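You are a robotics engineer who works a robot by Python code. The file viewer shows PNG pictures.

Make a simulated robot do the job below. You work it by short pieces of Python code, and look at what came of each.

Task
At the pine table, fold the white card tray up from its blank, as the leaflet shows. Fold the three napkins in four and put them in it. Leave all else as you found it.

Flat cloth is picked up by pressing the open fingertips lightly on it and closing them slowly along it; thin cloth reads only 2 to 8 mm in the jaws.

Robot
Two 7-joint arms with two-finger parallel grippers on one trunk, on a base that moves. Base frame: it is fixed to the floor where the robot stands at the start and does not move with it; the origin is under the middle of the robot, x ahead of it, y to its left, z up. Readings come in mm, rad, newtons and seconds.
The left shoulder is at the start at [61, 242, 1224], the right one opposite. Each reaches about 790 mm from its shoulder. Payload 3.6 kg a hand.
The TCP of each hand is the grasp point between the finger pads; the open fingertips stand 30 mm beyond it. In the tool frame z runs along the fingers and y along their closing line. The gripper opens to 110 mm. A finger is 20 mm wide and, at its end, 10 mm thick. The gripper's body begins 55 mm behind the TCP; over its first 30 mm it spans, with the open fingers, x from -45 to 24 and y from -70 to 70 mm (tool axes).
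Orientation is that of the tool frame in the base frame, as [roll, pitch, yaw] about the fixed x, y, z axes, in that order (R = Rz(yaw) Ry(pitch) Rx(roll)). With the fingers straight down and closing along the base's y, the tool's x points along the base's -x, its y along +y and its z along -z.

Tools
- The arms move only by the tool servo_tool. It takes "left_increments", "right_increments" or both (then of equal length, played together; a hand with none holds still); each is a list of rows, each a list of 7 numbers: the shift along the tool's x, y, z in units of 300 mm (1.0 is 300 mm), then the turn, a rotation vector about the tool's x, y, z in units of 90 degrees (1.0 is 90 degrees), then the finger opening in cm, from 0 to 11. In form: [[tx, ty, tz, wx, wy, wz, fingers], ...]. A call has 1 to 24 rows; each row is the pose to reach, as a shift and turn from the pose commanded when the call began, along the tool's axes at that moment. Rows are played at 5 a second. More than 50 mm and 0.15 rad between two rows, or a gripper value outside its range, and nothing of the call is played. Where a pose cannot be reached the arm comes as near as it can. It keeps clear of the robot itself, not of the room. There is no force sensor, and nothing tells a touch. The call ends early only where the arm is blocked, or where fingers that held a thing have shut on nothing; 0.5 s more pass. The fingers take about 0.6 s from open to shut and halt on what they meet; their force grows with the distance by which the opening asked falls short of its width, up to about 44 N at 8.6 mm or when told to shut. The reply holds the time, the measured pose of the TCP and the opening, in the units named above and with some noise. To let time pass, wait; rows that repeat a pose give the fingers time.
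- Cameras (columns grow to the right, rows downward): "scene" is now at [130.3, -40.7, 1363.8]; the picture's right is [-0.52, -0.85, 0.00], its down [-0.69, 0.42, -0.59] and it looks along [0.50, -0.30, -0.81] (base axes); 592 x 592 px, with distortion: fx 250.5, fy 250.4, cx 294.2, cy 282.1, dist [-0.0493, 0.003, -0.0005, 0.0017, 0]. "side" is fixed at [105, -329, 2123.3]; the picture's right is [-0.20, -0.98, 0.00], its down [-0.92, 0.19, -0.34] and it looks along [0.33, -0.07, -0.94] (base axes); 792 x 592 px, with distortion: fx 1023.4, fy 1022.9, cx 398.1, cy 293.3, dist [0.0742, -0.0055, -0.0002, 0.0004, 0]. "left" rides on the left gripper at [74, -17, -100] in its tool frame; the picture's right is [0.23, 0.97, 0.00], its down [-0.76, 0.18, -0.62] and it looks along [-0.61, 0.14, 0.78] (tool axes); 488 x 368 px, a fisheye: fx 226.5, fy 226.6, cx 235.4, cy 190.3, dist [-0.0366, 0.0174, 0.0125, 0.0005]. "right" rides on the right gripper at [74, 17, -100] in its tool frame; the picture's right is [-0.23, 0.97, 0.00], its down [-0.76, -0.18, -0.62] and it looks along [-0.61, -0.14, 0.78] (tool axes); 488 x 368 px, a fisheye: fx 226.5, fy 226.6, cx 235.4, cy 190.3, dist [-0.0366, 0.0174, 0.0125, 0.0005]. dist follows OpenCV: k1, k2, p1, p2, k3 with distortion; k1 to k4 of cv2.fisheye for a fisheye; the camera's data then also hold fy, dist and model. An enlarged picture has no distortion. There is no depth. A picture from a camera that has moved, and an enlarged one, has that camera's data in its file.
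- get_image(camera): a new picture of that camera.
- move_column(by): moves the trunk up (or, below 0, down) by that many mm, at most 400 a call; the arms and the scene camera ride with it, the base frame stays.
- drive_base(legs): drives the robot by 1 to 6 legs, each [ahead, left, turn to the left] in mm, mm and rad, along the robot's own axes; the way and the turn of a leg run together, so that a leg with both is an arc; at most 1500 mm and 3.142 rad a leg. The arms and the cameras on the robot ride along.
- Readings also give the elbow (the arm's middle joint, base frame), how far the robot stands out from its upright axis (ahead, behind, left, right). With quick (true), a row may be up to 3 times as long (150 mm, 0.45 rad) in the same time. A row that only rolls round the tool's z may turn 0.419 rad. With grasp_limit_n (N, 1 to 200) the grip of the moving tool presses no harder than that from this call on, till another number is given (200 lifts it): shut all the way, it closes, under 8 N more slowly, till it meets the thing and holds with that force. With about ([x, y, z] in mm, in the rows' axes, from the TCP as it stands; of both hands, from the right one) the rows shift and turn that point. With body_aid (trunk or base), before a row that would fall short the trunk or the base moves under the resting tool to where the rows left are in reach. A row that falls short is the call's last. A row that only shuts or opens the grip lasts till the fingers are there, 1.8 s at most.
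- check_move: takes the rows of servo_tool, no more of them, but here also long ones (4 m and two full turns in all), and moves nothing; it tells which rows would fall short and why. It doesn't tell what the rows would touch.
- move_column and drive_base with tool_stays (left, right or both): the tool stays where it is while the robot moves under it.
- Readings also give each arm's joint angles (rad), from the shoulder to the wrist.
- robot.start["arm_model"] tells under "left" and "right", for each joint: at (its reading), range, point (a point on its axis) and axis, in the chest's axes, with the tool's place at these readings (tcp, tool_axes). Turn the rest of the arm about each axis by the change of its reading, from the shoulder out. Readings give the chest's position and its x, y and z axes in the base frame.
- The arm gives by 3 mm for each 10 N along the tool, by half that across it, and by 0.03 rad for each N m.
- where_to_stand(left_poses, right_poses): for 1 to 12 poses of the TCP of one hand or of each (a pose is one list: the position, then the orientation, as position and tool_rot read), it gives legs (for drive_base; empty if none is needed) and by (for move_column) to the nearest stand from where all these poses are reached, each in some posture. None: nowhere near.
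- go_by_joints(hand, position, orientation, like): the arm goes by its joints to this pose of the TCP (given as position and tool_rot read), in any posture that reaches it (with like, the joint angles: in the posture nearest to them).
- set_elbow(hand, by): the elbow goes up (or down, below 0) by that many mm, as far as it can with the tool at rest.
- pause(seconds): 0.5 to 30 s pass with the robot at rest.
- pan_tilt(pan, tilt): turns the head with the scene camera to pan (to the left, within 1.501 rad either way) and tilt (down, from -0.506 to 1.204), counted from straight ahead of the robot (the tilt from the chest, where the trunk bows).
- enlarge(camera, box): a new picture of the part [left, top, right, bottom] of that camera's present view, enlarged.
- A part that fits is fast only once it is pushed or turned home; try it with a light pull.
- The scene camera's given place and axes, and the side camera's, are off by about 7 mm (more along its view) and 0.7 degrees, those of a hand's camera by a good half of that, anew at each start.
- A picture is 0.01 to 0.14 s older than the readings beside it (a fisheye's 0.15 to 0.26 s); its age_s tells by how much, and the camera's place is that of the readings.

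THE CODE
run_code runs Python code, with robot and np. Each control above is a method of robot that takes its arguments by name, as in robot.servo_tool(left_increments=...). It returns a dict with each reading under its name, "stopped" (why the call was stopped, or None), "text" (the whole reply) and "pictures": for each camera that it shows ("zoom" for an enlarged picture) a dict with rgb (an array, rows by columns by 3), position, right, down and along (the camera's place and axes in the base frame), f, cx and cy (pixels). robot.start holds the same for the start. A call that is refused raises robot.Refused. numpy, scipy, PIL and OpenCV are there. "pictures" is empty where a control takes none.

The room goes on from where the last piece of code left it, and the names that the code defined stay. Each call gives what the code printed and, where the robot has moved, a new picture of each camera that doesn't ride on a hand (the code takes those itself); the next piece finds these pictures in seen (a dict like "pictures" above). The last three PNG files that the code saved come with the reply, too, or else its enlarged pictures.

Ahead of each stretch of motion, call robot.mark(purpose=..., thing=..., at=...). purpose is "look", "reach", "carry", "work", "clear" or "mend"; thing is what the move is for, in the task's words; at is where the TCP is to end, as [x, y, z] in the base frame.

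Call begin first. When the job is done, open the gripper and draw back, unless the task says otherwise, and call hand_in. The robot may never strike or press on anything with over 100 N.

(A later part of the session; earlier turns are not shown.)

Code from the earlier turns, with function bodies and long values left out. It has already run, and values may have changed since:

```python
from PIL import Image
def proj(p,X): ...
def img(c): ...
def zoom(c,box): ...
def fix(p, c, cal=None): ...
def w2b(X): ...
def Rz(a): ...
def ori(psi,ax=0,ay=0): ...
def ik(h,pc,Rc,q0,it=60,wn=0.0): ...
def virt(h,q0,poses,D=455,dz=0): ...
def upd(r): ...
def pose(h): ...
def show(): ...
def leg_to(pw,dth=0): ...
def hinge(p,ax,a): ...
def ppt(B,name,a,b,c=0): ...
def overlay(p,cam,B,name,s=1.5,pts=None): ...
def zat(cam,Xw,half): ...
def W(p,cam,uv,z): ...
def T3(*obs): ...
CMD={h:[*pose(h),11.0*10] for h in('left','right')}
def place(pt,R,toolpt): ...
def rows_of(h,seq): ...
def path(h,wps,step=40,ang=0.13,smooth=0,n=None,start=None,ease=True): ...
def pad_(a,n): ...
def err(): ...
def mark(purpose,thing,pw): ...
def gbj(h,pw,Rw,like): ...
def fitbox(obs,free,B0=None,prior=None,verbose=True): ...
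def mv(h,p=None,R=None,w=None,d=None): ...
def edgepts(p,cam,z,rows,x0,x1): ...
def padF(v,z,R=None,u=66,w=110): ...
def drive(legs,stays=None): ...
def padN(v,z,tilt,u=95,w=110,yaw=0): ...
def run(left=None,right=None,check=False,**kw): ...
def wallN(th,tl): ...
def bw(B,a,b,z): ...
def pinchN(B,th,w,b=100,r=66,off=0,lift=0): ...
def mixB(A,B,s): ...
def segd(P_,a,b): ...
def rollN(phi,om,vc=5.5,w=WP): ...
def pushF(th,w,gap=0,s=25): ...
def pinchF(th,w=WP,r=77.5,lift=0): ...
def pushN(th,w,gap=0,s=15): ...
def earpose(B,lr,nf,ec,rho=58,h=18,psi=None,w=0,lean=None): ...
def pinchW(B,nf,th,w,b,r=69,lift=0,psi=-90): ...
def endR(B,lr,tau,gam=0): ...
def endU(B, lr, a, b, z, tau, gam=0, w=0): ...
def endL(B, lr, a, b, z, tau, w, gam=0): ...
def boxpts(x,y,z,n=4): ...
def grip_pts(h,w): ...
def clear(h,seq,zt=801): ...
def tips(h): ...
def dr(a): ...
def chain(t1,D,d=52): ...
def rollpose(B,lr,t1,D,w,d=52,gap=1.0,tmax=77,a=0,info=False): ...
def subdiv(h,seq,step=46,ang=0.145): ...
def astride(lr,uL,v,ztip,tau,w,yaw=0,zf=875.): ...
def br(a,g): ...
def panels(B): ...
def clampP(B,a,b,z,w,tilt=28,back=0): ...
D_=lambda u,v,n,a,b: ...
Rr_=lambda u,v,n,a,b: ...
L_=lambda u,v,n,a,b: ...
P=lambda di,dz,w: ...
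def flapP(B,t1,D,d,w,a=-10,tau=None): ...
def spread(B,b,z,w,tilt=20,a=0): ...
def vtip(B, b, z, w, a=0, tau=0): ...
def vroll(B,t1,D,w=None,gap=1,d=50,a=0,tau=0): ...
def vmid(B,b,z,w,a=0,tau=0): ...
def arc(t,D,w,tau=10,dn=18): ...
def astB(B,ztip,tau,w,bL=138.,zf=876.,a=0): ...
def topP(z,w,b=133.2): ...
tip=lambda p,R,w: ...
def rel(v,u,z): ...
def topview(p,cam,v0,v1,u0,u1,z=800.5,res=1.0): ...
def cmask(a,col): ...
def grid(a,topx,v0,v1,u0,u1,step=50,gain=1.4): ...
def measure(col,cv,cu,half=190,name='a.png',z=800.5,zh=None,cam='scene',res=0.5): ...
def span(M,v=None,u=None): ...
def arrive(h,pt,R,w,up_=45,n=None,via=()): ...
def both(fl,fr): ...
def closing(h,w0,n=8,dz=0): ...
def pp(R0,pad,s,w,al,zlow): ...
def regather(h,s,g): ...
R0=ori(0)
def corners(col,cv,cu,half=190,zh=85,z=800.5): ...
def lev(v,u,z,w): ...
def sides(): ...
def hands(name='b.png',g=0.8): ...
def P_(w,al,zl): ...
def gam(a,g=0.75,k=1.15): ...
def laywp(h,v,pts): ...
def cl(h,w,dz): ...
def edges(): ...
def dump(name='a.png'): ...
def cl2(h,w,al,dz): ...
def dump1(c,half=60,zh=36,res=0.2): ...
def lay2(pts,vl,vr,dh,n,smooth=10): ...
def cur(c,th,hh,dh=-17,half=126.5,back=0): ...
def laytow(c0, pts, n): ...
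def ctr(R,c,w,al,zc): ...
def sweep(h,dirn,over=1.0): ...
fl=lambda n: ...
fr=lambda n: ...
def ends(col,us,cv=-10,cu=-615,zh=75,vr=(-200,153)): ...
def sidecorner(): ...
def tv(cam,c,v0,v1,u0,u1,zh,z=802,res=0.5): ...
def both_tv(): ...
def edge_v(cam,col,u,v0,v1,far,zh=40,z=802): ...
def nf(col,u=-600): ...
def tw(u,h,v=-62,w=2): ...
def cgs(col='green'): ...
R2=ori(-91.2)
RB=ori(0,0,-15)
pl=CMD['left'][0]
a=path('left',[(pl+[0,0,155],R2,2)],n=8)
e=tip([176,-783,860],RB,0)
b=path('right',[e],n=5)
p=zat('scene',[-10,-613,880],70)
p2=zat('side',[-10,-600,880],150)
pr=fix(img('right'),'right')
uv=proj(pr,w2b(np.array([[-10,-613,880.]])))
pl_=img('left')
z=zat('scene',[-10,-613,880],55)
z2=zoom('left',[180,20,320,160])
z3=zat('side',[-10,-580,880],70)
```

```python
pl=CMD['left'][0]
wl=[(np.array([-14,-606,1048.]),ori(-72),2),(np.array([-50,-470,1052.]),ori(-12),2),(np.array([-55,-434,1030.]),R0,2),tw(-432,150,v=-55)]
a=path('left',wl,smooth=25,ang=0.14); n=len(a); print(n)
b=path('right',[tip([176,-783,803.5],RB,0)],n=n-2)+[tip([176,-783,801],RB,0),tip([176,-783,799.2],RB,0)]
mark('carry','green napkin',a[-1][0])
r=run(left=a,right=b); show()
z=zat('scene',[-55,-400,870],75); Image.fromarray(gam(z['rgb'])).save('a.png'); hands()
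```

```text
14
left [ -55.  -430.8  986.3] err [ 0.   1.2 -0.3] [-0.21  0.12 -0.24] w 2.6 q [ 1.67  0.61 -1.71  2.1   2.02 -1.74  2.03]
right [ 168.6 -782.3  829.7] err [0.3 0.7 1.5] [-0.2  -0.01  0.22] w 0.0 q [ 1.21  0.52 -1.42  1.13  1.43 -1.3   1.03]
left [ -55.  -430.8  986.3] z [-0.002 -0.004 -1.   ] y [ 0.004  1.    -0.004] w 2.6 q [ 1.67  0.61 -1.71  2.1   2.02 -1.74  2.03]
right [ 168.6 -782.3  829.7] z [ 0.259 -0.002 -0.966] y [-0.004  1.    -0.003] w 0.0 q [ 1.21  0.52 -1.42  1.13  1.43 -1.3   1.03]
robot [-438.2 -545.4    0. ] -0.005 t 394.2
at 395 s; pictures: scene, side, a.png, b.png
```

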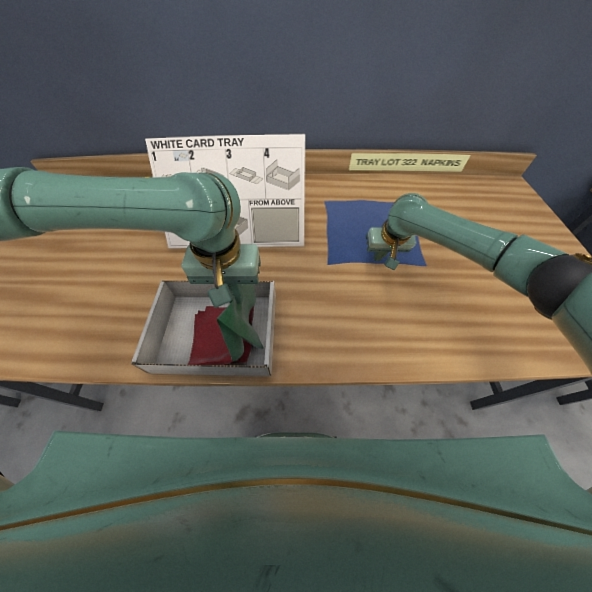

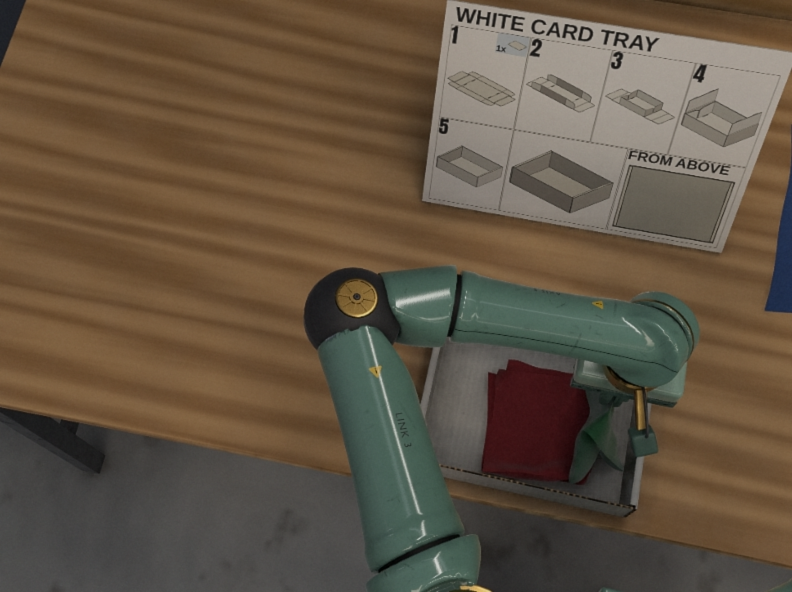

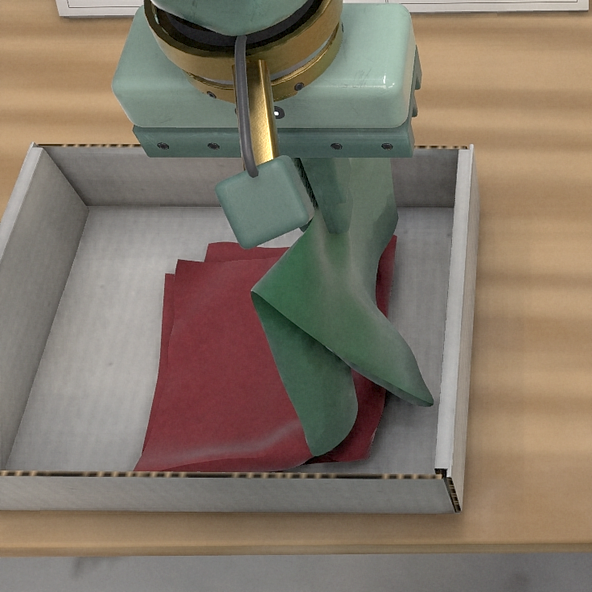

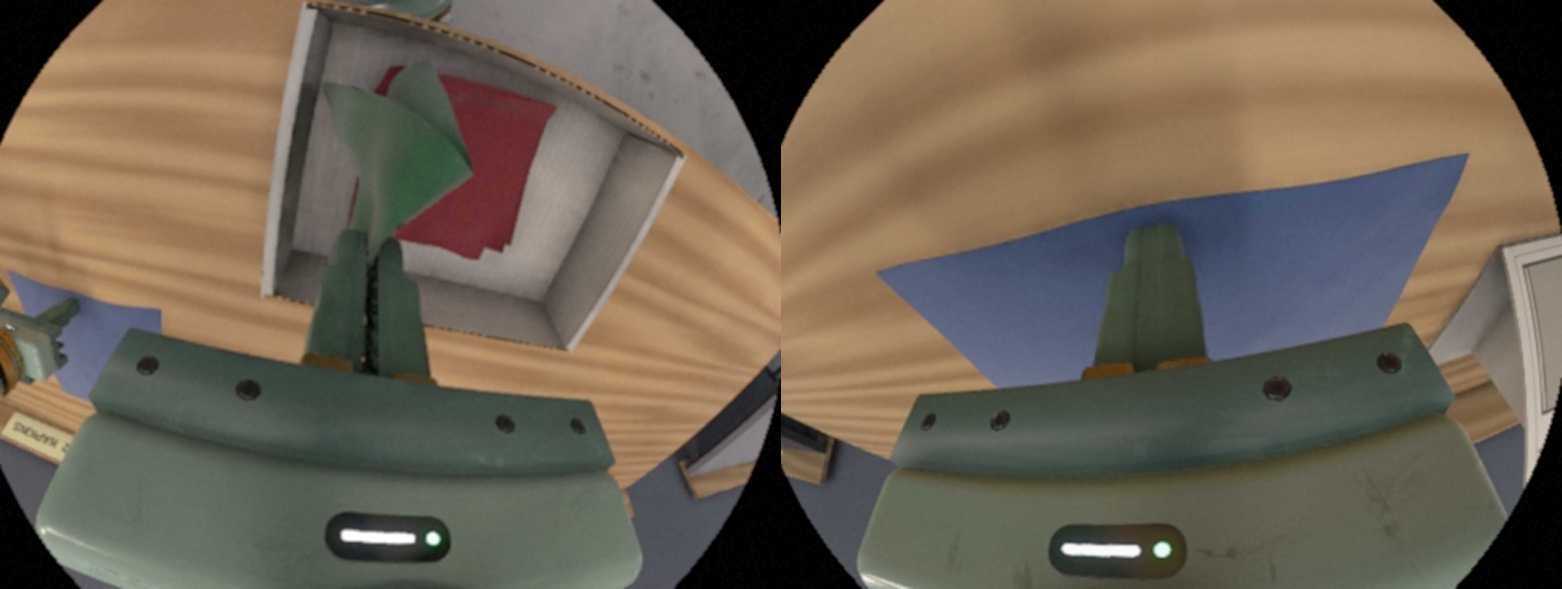

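```python
a=path('left',[tw(-434,128,v=-55),tw(-420,114,v=-55),tw(-390,100,v=-55)],step=18,smooth=8)
mark('carry','green napkin',tw(-298,14,v=-55)[0])
r=run(left=a)
z=zat('scene',[-55,-380,850],70); Image.fromarray(gam(z['rgb'])).save('a.png'); hands()
```

```text
left [ -55.1 -389.   936.3] err [-0.1  1.  -0.3] [0.09 0.   0.16] w 2.6 q [ 1.52  0.74 -1.72  2.11  1.85 -1.7   1.92]
right [ 168.6 -782.3  829.7] err [0.3 0.7 1.5] [-0.2  -0.01  0.22] w 0.0 q [ 1.21  0.52 -1.42  1.13  1.43 -1.3   1.03]
at 397 s; pictures: scene, side, a.png, b.png
```

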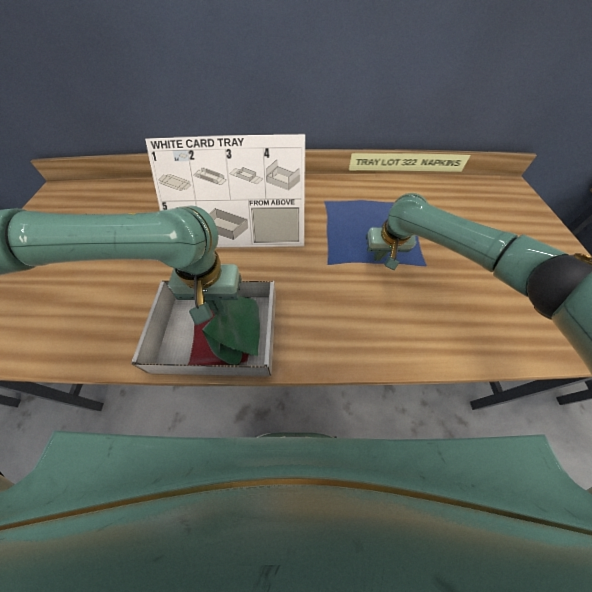

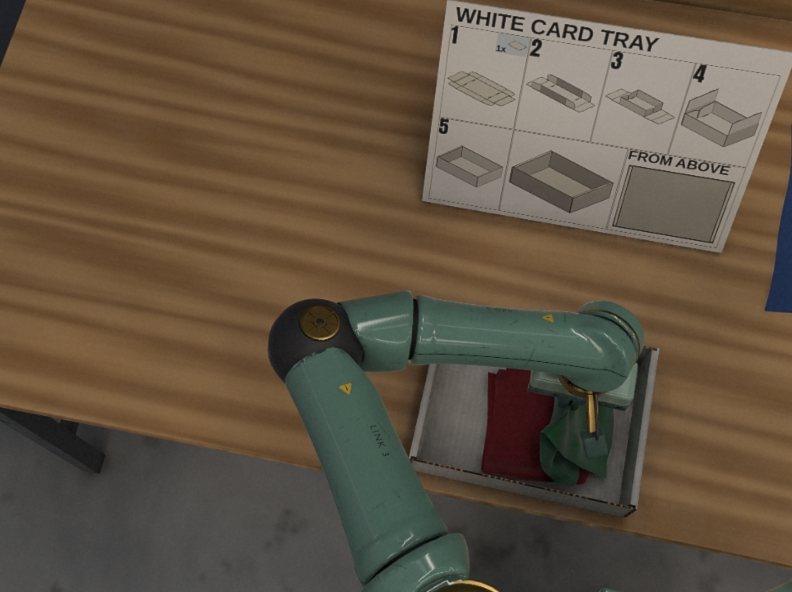

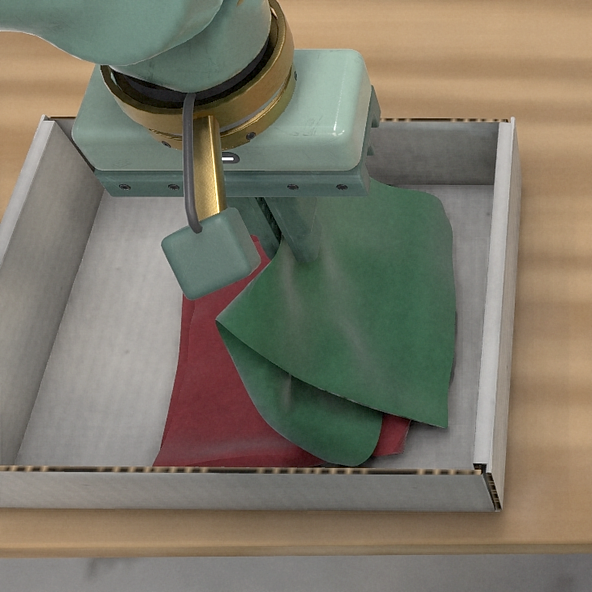

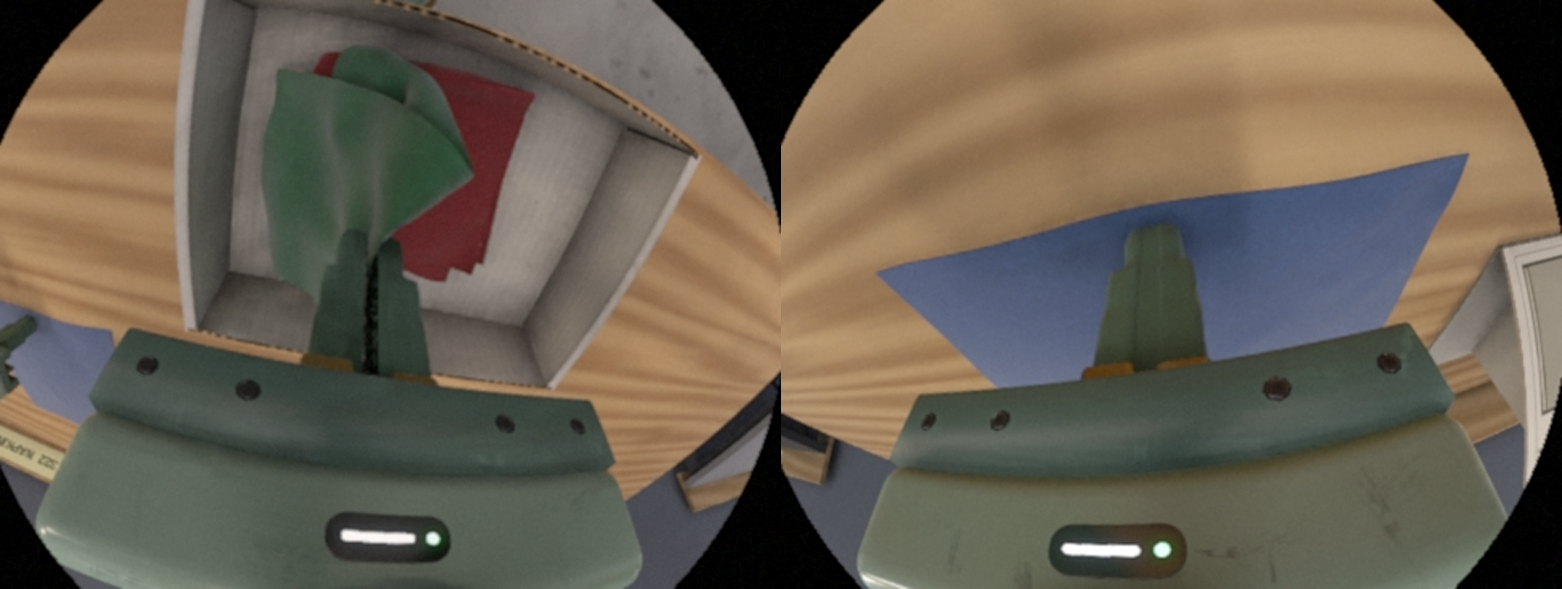

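```python
z=zat('scene',[-130,-410,830],30); Image.fromarray(gam(z['rgb'])).save('a.png')
z3=zat('side',[-110,-410,830],55); Image.fromarray(gam(z3['rgb'])).save('c.png')
```

```text
at 397 s; pictures: a.png, c.png
```

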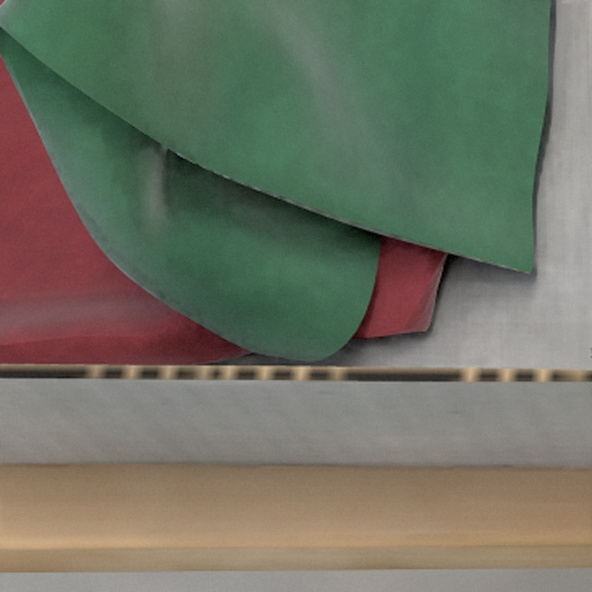

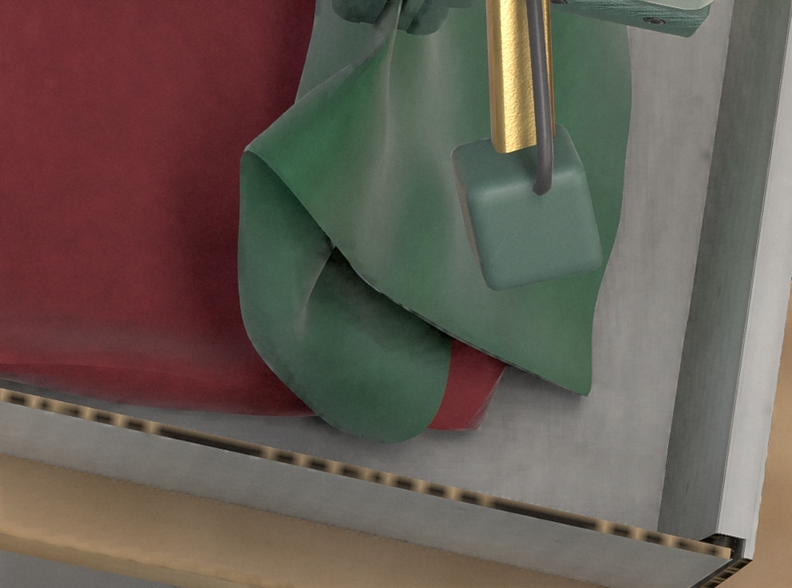

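```python
a=path('left',[tw(-350,90,v=-53)],n=3)
r=run(left=a)
z=zat('scene',[-100,-390,830],40); Image.fromarray(gam(z['rgb'])).save('a.png')
z3=zat('side',[-90,-390,830],75); Image.fromarray(gam(z3['rgb'])).save('c.png')
```

```text
left [ -53.2 -349.5  927. ] err [-0.2  0.5  0.4] [-0.09 -0.    0.05] w 2.6 q [ 1.49  0.86 -1.72  2.13  1.81 -1.66  1.8 ]
right [ 168.6 -782.3  829.7] err [0.3 0.7 1.5] [-0.2  -0.01  0.22] w 0.0 q [ 1.21  0.52 -1.42  1.13  1.43 -1.3   1.03]
at 399 s; pictures: scene, side, a.png, c.png
```

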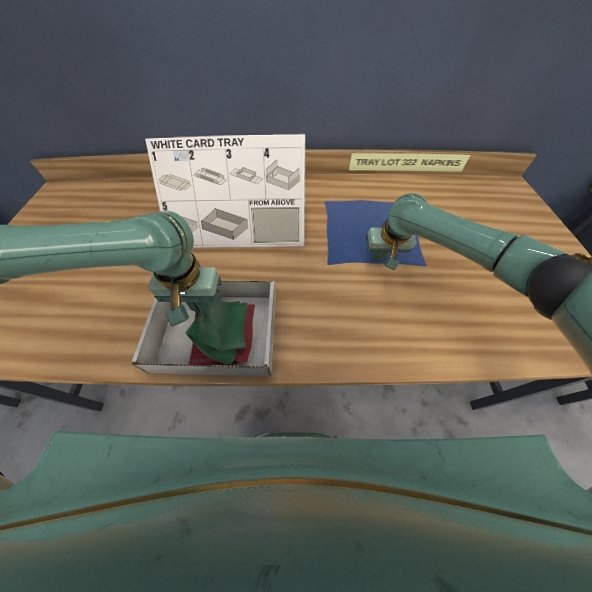

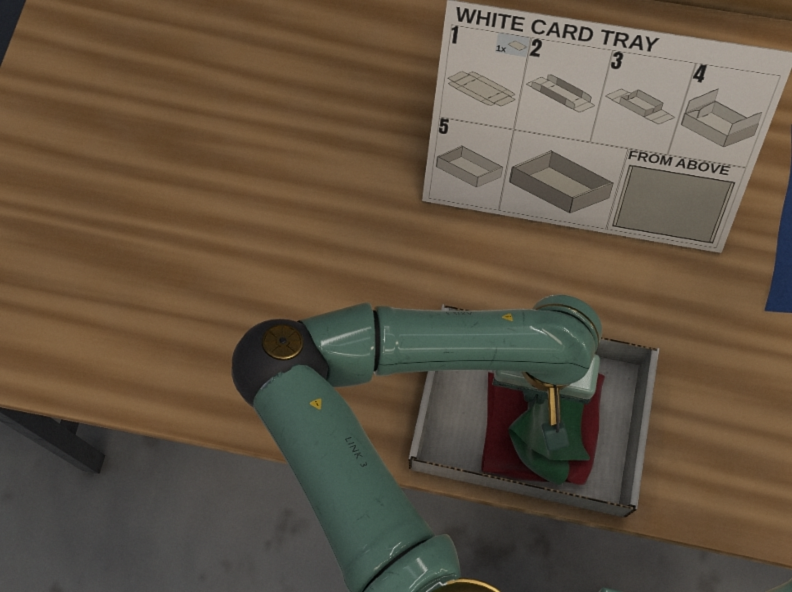

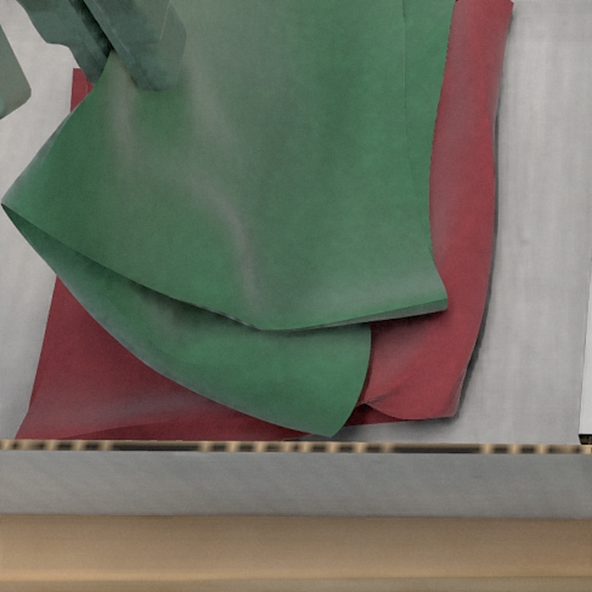

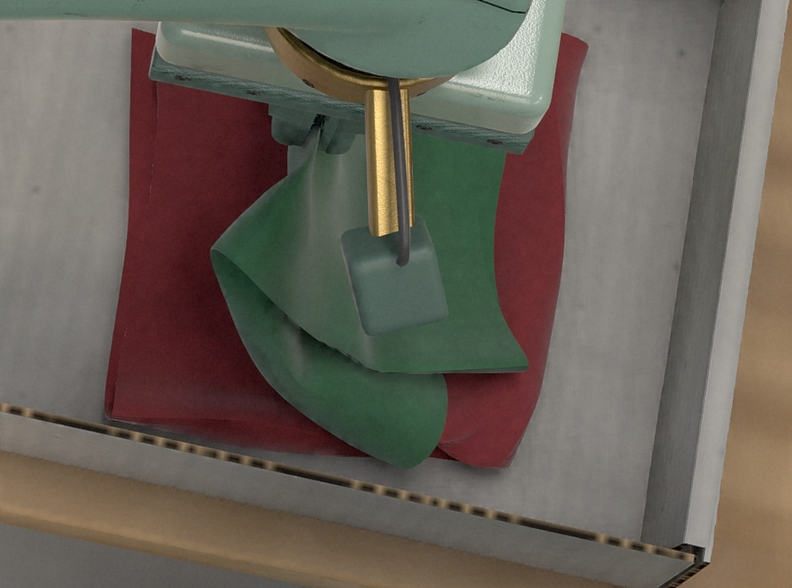

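```python
a=path('left',[tw(-308,32,v=-53),tw(-290,12,v=-53)],step=20,smooth=8)
r=run(left=a)
z=zat('scene',[-60,-340,820],60); Image.fromarray(gam(z['rgb'])).save('a.png')
z3=zat('side',[-60,-350,820],110); Image.fromarray(gam(z3['rgb'])).save('c.png'); hands()
```

```text
left [ -53.2 -289.   848.3] err [-0.2  1.  -0.3] [-0.09 -0.    0.05] w 2.6 q [ 1.29  0.98 -1.73  2.    1.57 -1.47  1.54]
right [ 168.6 -782.3  829.7] err [0.3 0.7 1.5] [-0.2  -0.01  0.22] w 0.0 q [ 1.21  0.52 -1.42  1.13  1.43 -1.3   1.03]
at 400 s; pictures: scene, side, a.png, c.png, b.png
```

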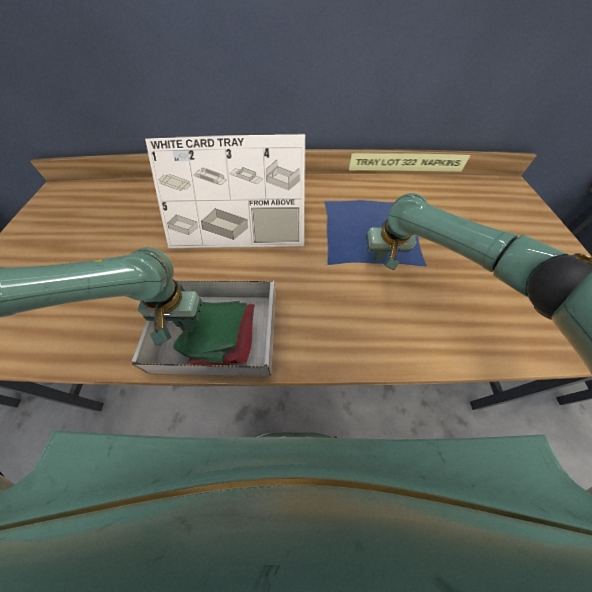

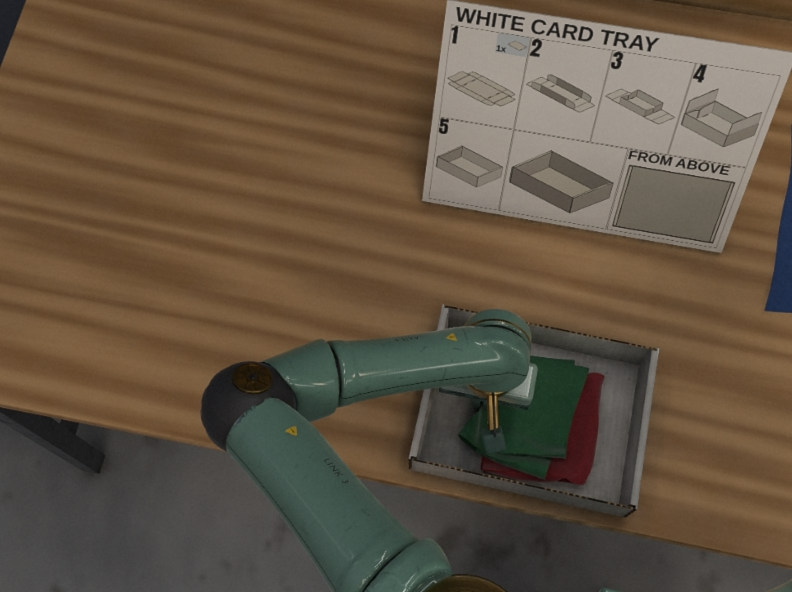

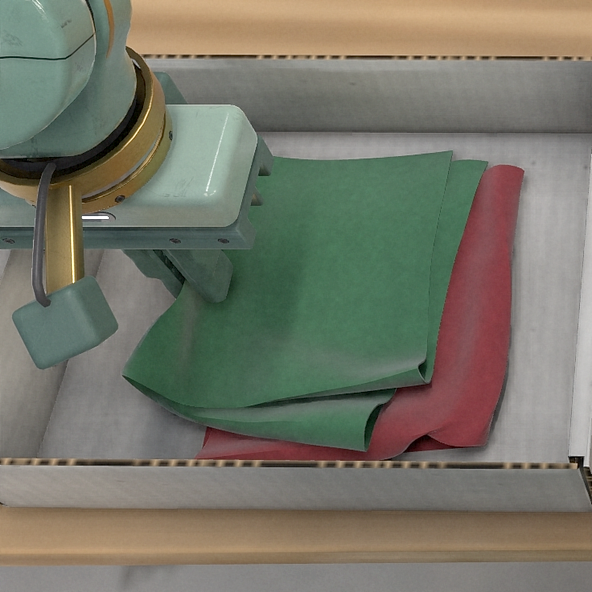

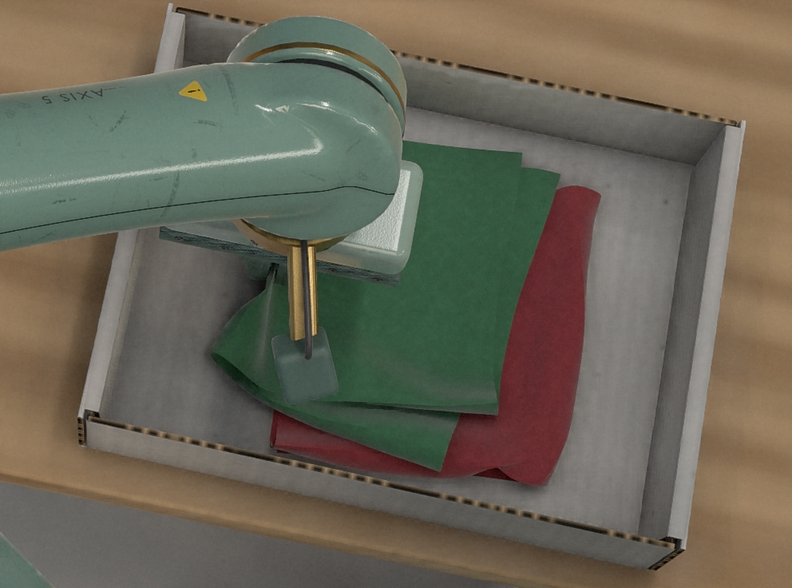

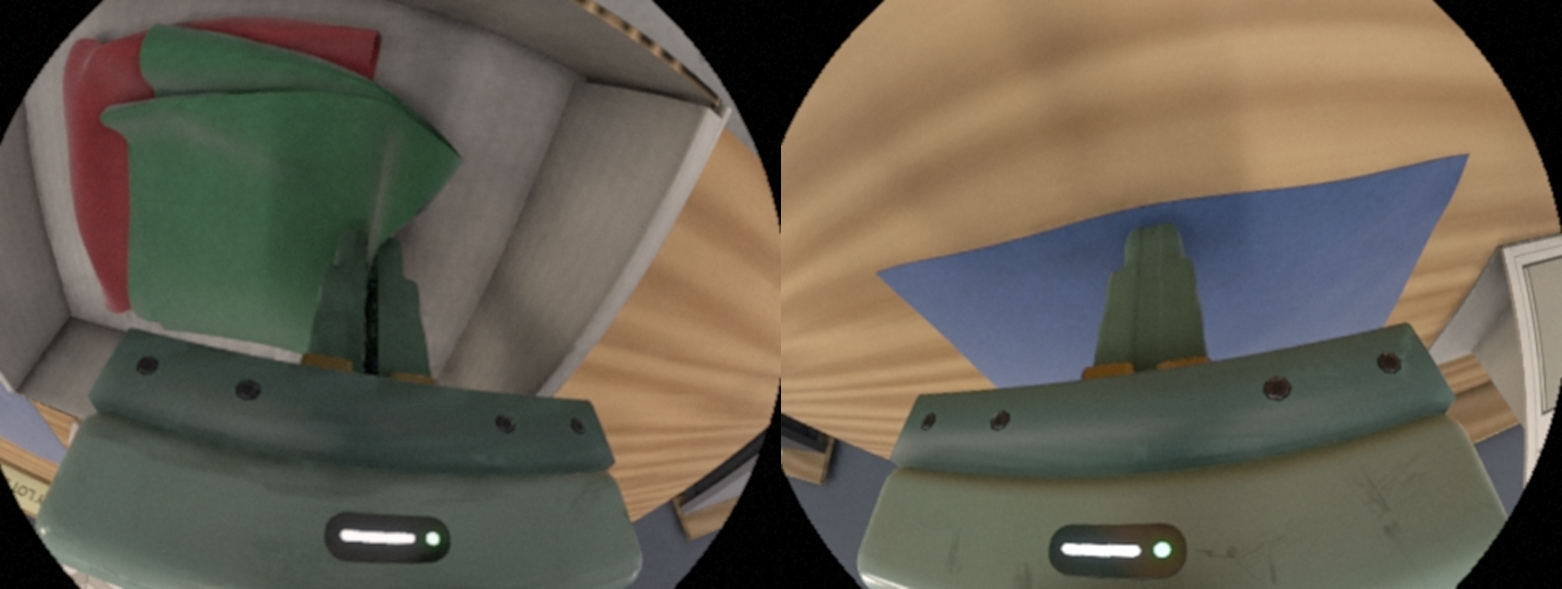

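```python
a=[tw(-290+x,h,v=-53,w=14) for x,h in ((6,12),(14,18),(23,14),(30,9),(33,4))]
mark('work','green napkin',a[-1][0])
r=run(left=a)
wl=[tw(-257,30,v=-53,w=14),tw(-275,110,v=-70,w=25)]
a=path('left',wl,smooth=15)
mark('clear','green napkin',a[-1][0])
r=run(left=a)
z=zat('scene',[-60,-340,820],60); Image.fromarray(gam(z['rgb'])).save('a.png')
z3=zat('side',[-60,-350,820],110); Image.fromarray(gam(z3['rgb'])).save('c.png'); hands()
```

```text
left [ -53.9 -256.   840.2] err [-0.9  1.  -0.4] [-0.09  0.11  0.05] w 13.5 q [ 1.26  1.06 -1.72  1.98  1.56 -1.42  1.42]
right [ 168.5 -782.1  829.8] err [0.2 0.9 1.6] [-0.31 -0.01  0.19] w 0.0 q [ 1.21  0.52 -1.42  1.13  1.43 -1.3   1.03]
left [ -70.4 -274.2  946.9] err [-0.4  0.8  0.3] [-0.09 -0.29  0.05] w 24.8 q [ 1.49  1.14 -1.66  2.23  1.84 -1.69  1.63]
right [ 168.5 -782.2  829.7] err [0.3 0.8 1.5] [-0.31 -0.01  0.19] w 0.0 q [ 1.21  0.52 -1.42  1.12  1.43 -1.3   1.03]
at 403 s; pictures: scene, side, a.png, c.png, b.png
```

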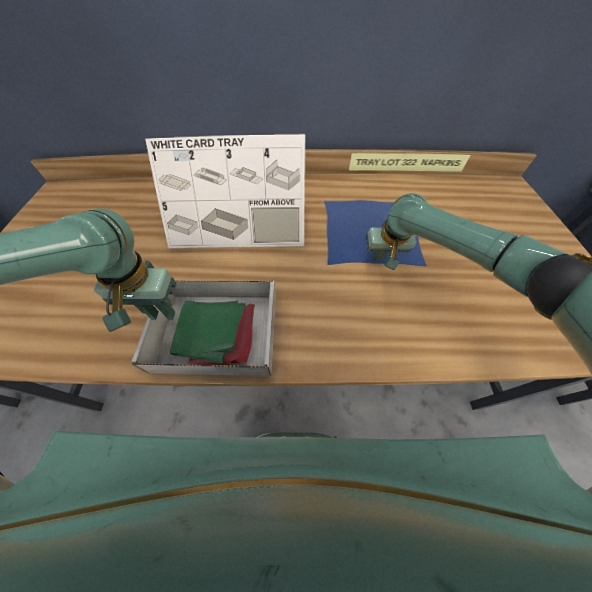

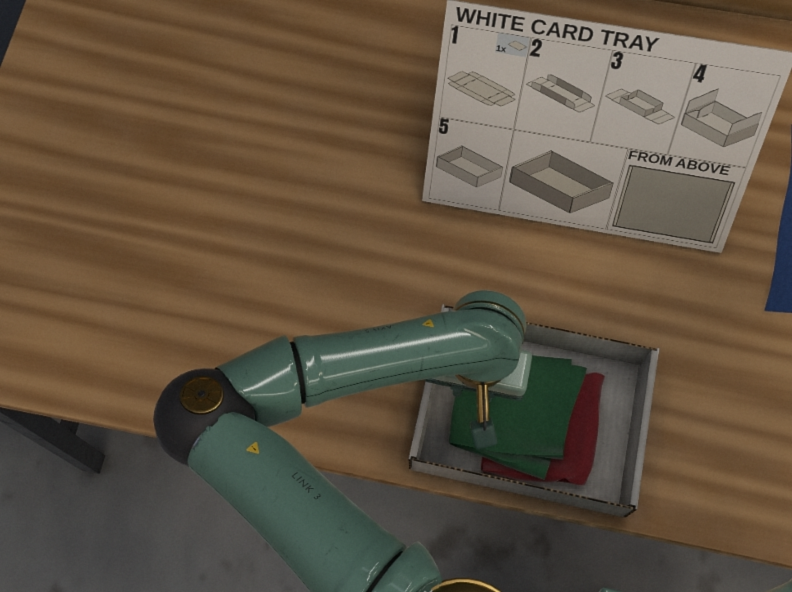

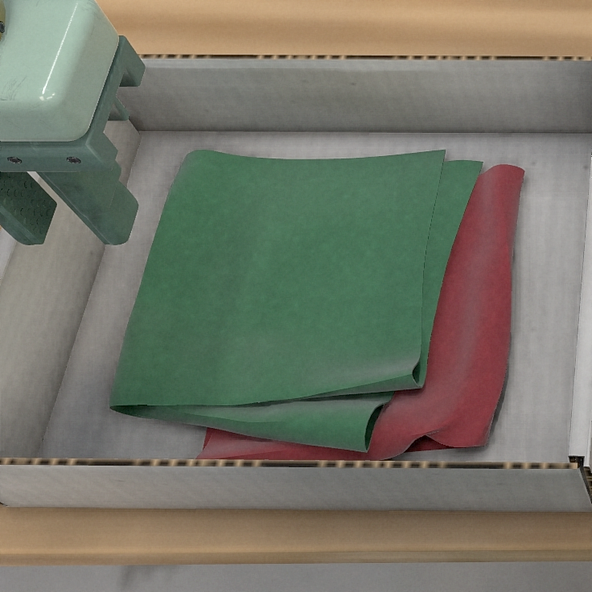

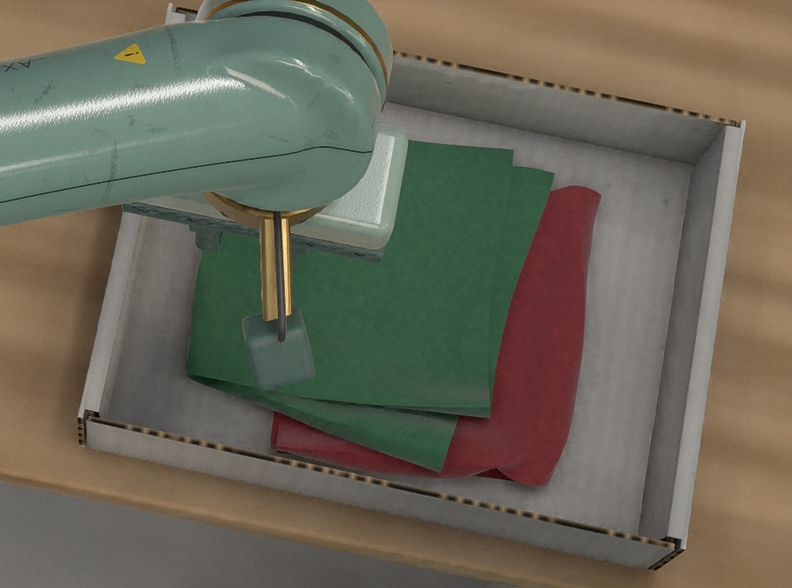

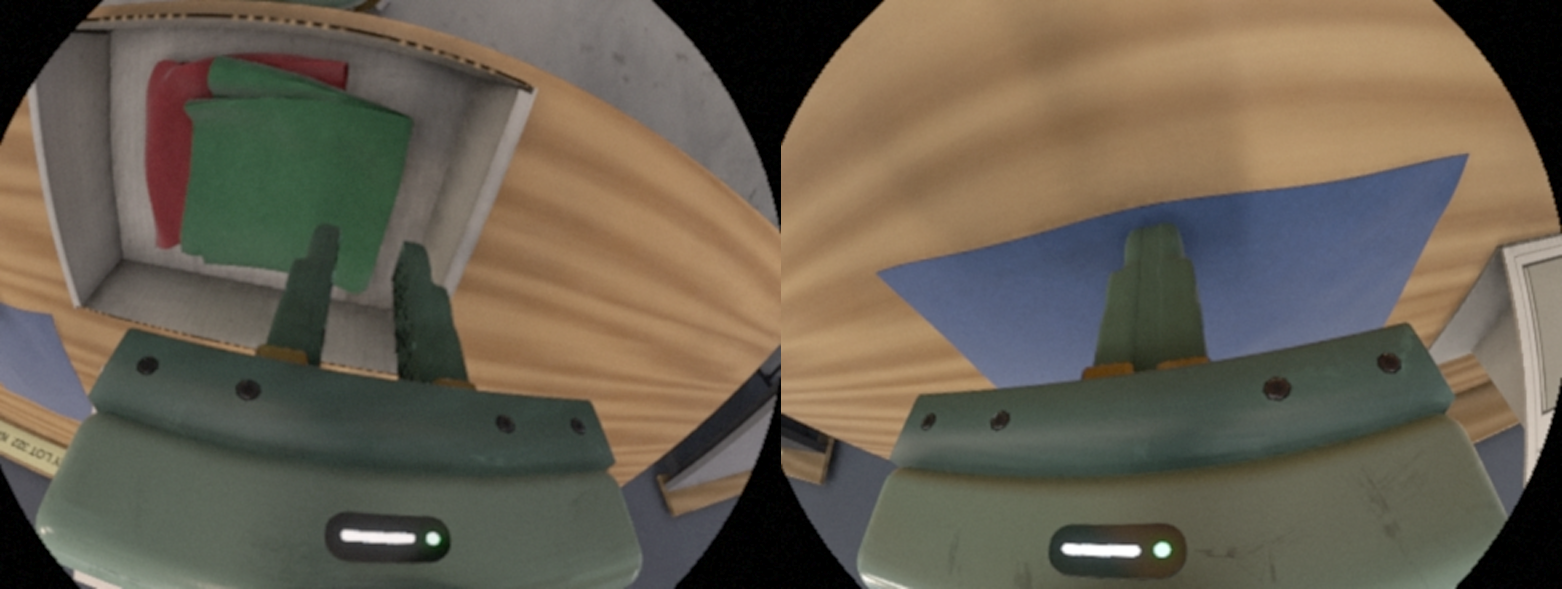

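```python
P=dict(apex=((110,407),(188,376)),topN=((423,386),(491,416)),undN=((366,451),(443,472)),top1=((445,150),(513,150)),top2=((483,162),(554,173)),redNR=((488,444),(548,485)),redFR=((524,168),(601,194)))
for k,(a_,b_) in P.items(): print(k,T3((z,'scene',a_),(z3,'side',b_)))
Image.fromarray(tv('scene',(-60,-345),-170,50,-490,-215,60,z=810,res=0.35)).save('a.png')
```

```text
apex (array([-117.5, -258.2,  816.9]), [1.4, 1.4])
topN (array([-107. , -403.7,  816.7]), [0.9, 0.9])
undN (array([-140.2, -384.5,  826. ]), [0.8, 0.8])
top1 (array([  29.2, -394.8,  806.4]), [0.4, 0.4])
top2 (array([  21.4, -416.5,  806.7]), [0.4, 0.4])
redNR (array([-132.4, -436.1,  809.7]), [1.1, 1.1])
redFR (array([  13.6, -440.1,  813.3]), [0.7, 0.7])
at 403 s; pictures: a.png
```

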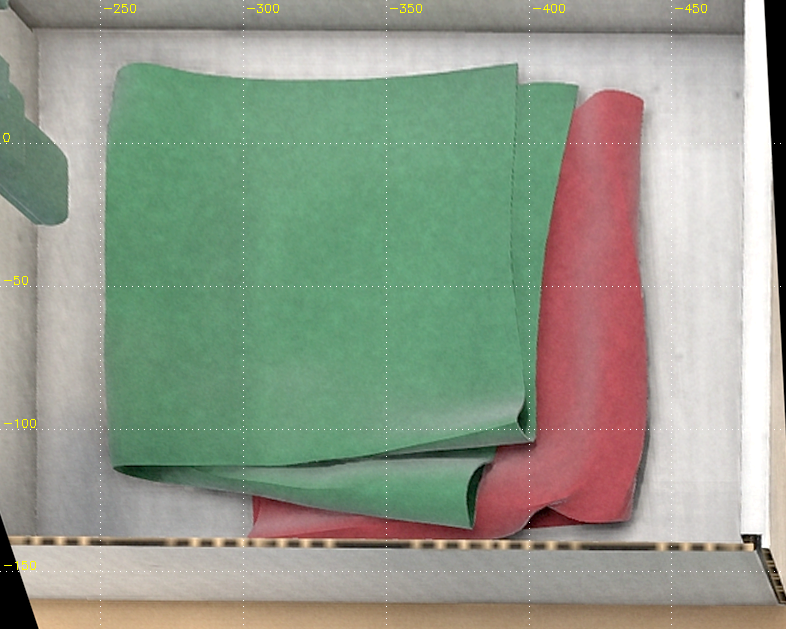

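```python
b=path('right',[tip([25,-783,798.9],RB,0)],step=26)
n=len(b); print(n)
a=path('left',[(np.array([-45,-440,950.]),R0,0)],n=n)
mark('carry','blue napkin',tip([-130,-783,799],RB,0)[0])
r=run(left=a,right=b)
print(corners('blue',145,-787,half=200,zh=95))
```

```text
7
left [ -44.9 -439.3  950.4] err [0.1 0.7 0.4] [0.09 0.   0.16] w 0.0 q [ 1.55  0.57 -1.7   2.02  1.92 -1.74  2.01]
right [  17.7 -782.   828.8] err [0.5 1.  0.9] [ 0.02 -0.01  0.17] w 0.0 q [ 1.09  0.87 -1.52  1.87  1.24 -1.4   1.52]
{'NL': array([   5. , -635.5]), 'NR': array([   0.5, -924. ]), 'FL': array([ 295. , -646.5]), 'FR': array([ 290., -933.])}
at 405 s; pictures: scene, side, 1417_zoom.png
```

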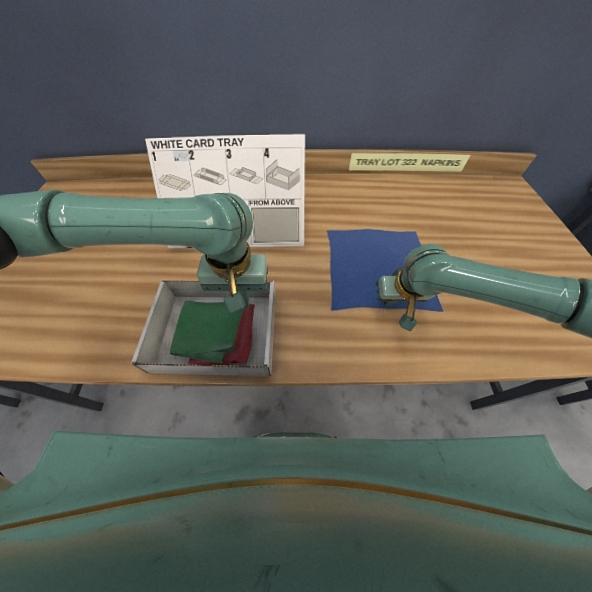

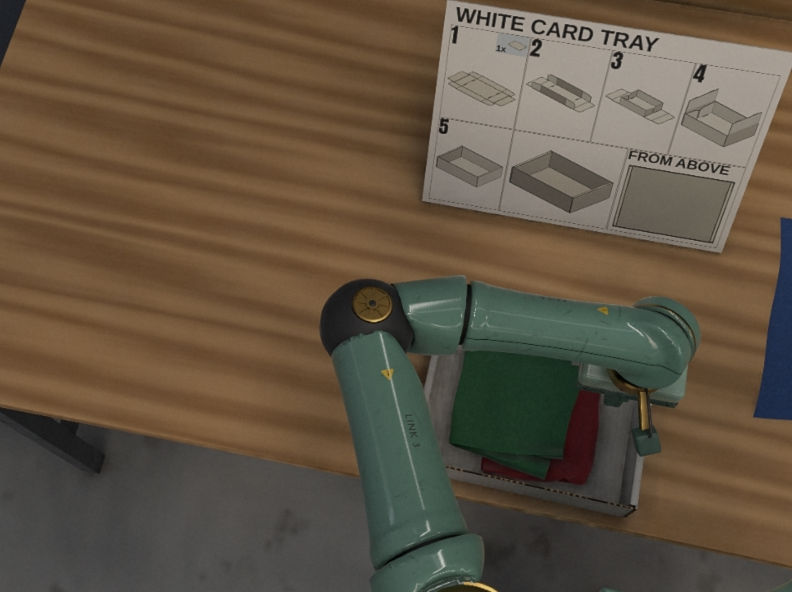

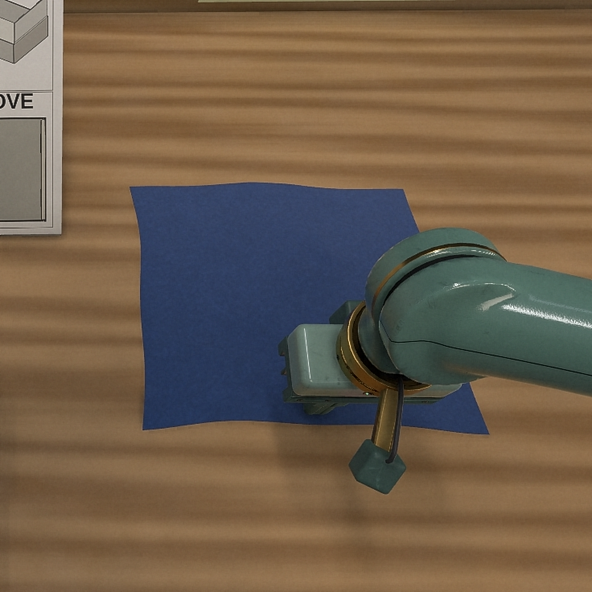

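```python
b=path('right',[tip([-131,-783,797.9],RB,0)],step=26)
n=len(b)
a=path('left',[(np.array([-12,-590,925.]),R0,0)],n=n)
r=run(left=a,right=b)
print(corners('blue',-10,-787,half=200,zh=105))
Image.fromarray(tv('scene',(-10,-780),-190,170,-960,-600,105,z=800.5,res=0.5)).save('a.png')
```

```text
left [ -12.  -589.8  924.7] err [ 0.   0.2 -0.3] [0.09 0.23 0.16] w 0.0 q [ 1.5   0.07 -1.7   1.51  1.92 -1.71  2.  ]
right [-137.5 -782.1  829.5] err [1.2 0.9 2.6] [ 0.31 -0.13  0.13] w 0.0 q [ 0.9   1.09 -1.63  2.36  0.94 -1.53  1.9 ]
{'NL': array([-149.5, -634. ]), 'NR': array([ -44. , -929.5]), 'FL': array([ 141.5, -707. ]), 'FR': array([ 135.5, -932. ])}
at 406 s; pictures: scene, side, a.png
```

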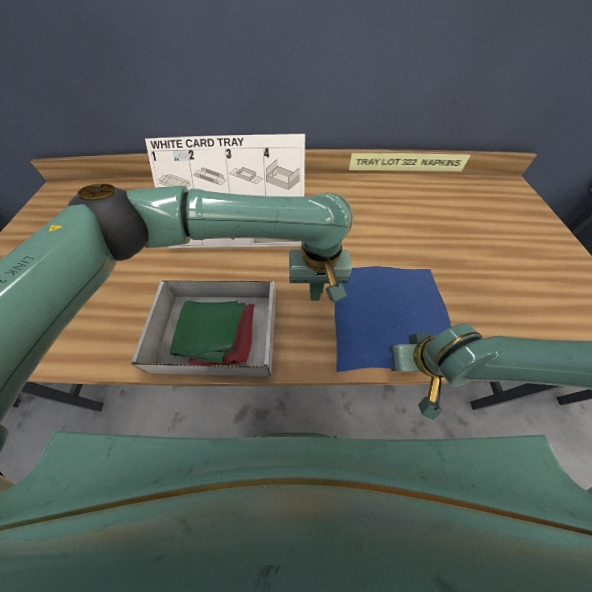

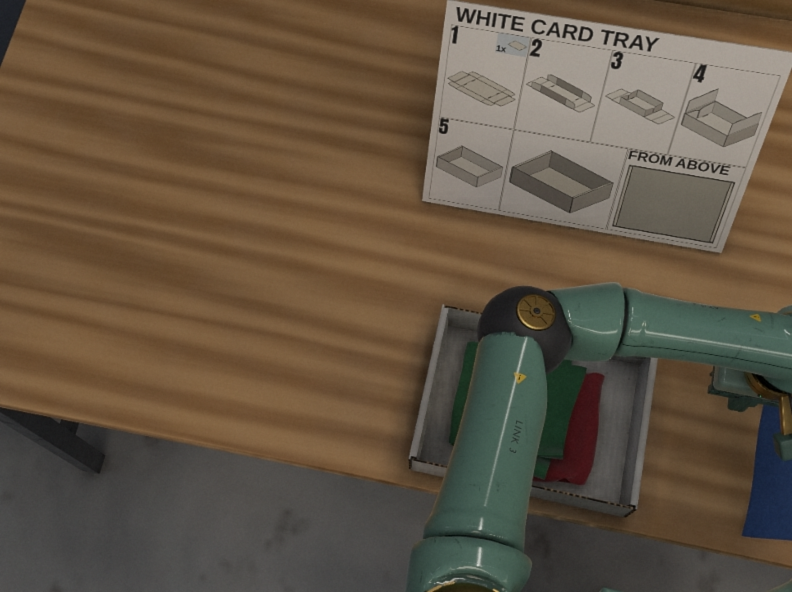

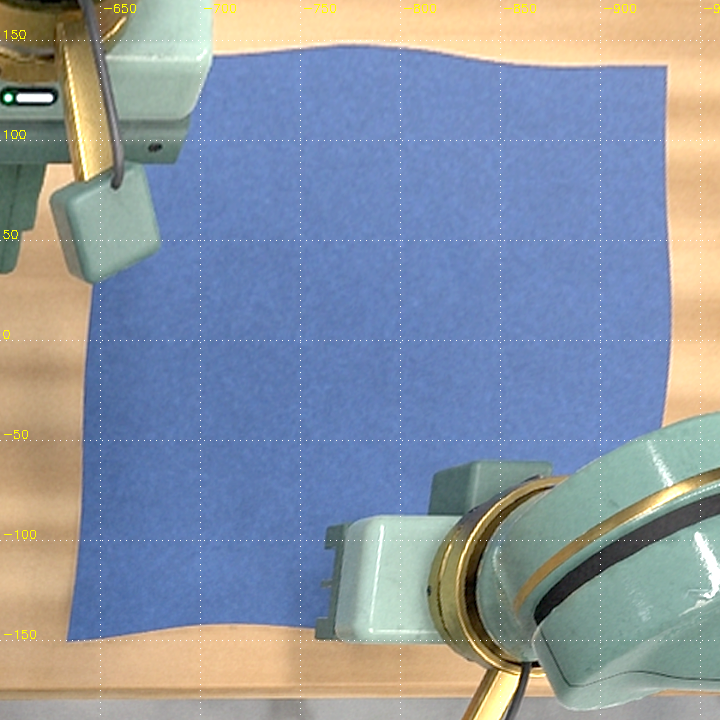

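```python
a=path('left',[(np.array([-4,-664,880.]),R0,0),(np.array([-4,-666,840.]),R0,0)],smooth=20,n=5)+[(np.array([-4,-666,835.]),R0,0),(np.array([-4,-666,832.7]),R0,0)]
pr=CMD['right'][0]
b=path('right',[(pr+[0,0,25],RB,0),(np.array([-115,-815,890.]),ori(0,0,-8),15)],smooth=12,n=5)
mark('reach','blue napkin',a[-1][0])
r=run(left=a,right=b)
a=path('left',[(np.array([-4,-548,832.7]),R0,0)],step=20); n=len(a)
b=path('right',[(np.array([-10,-810,895.]),ori(0,0,-4),30),(np.array([110,-730,895.]),R0,46)],smooth=40,n=n)
mark('carry','blue napkin',a[-1][0])
r=run(left=a,right=b)
print(cgs('blue'))
Image.fromarray(np.hstack([tv('scene',(-10,-665),-190,170,-850,-490,90,z=800.5),tv('side',(-10,-605),-190,170,-720,-490,150,z=800.5)])).save('a.png')
```

```text
left [  -4.1 -665.8  834.3] err [-0.1  0.2  1.6] [-0.02  0.11  0.16] w 0.0 q [ 1.29 -0.24 -1.73  0.98  1.74 -1.57  1.76]
right [-115.1 -814.1  890. ] err [-0.1  0.9  0. ] [-0.09 -0.19  0.03] w 14.9 q [ 1.09  1.21 -1.52  2.38  1.39 -1.6   1.72]
left [  -4.1 -548.2  834.4] err [-0.1 -0.2  1.7] [-0.21 -0.23  0.05] w 0.0 q [ 1.33  0.16 -1.75  1.45  1.69 -1.55  1.83]
right [ 110.4 -729.6  895.2] err [0.4 0.4 0.2] [-0.02  0.11  0.16] w 45.9 q [ 1.34  0.51 -1.46  1.32  1.83 -1.74  1.34]
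{'NL': array([-151.5, -518.5]), 'NR': array([-156., -807.]), 'FL': array([ 140. , -599.5]), 'FR': array([ 132.5, -818. ])}
at 410 s; pictures: scene, side, a.png
```

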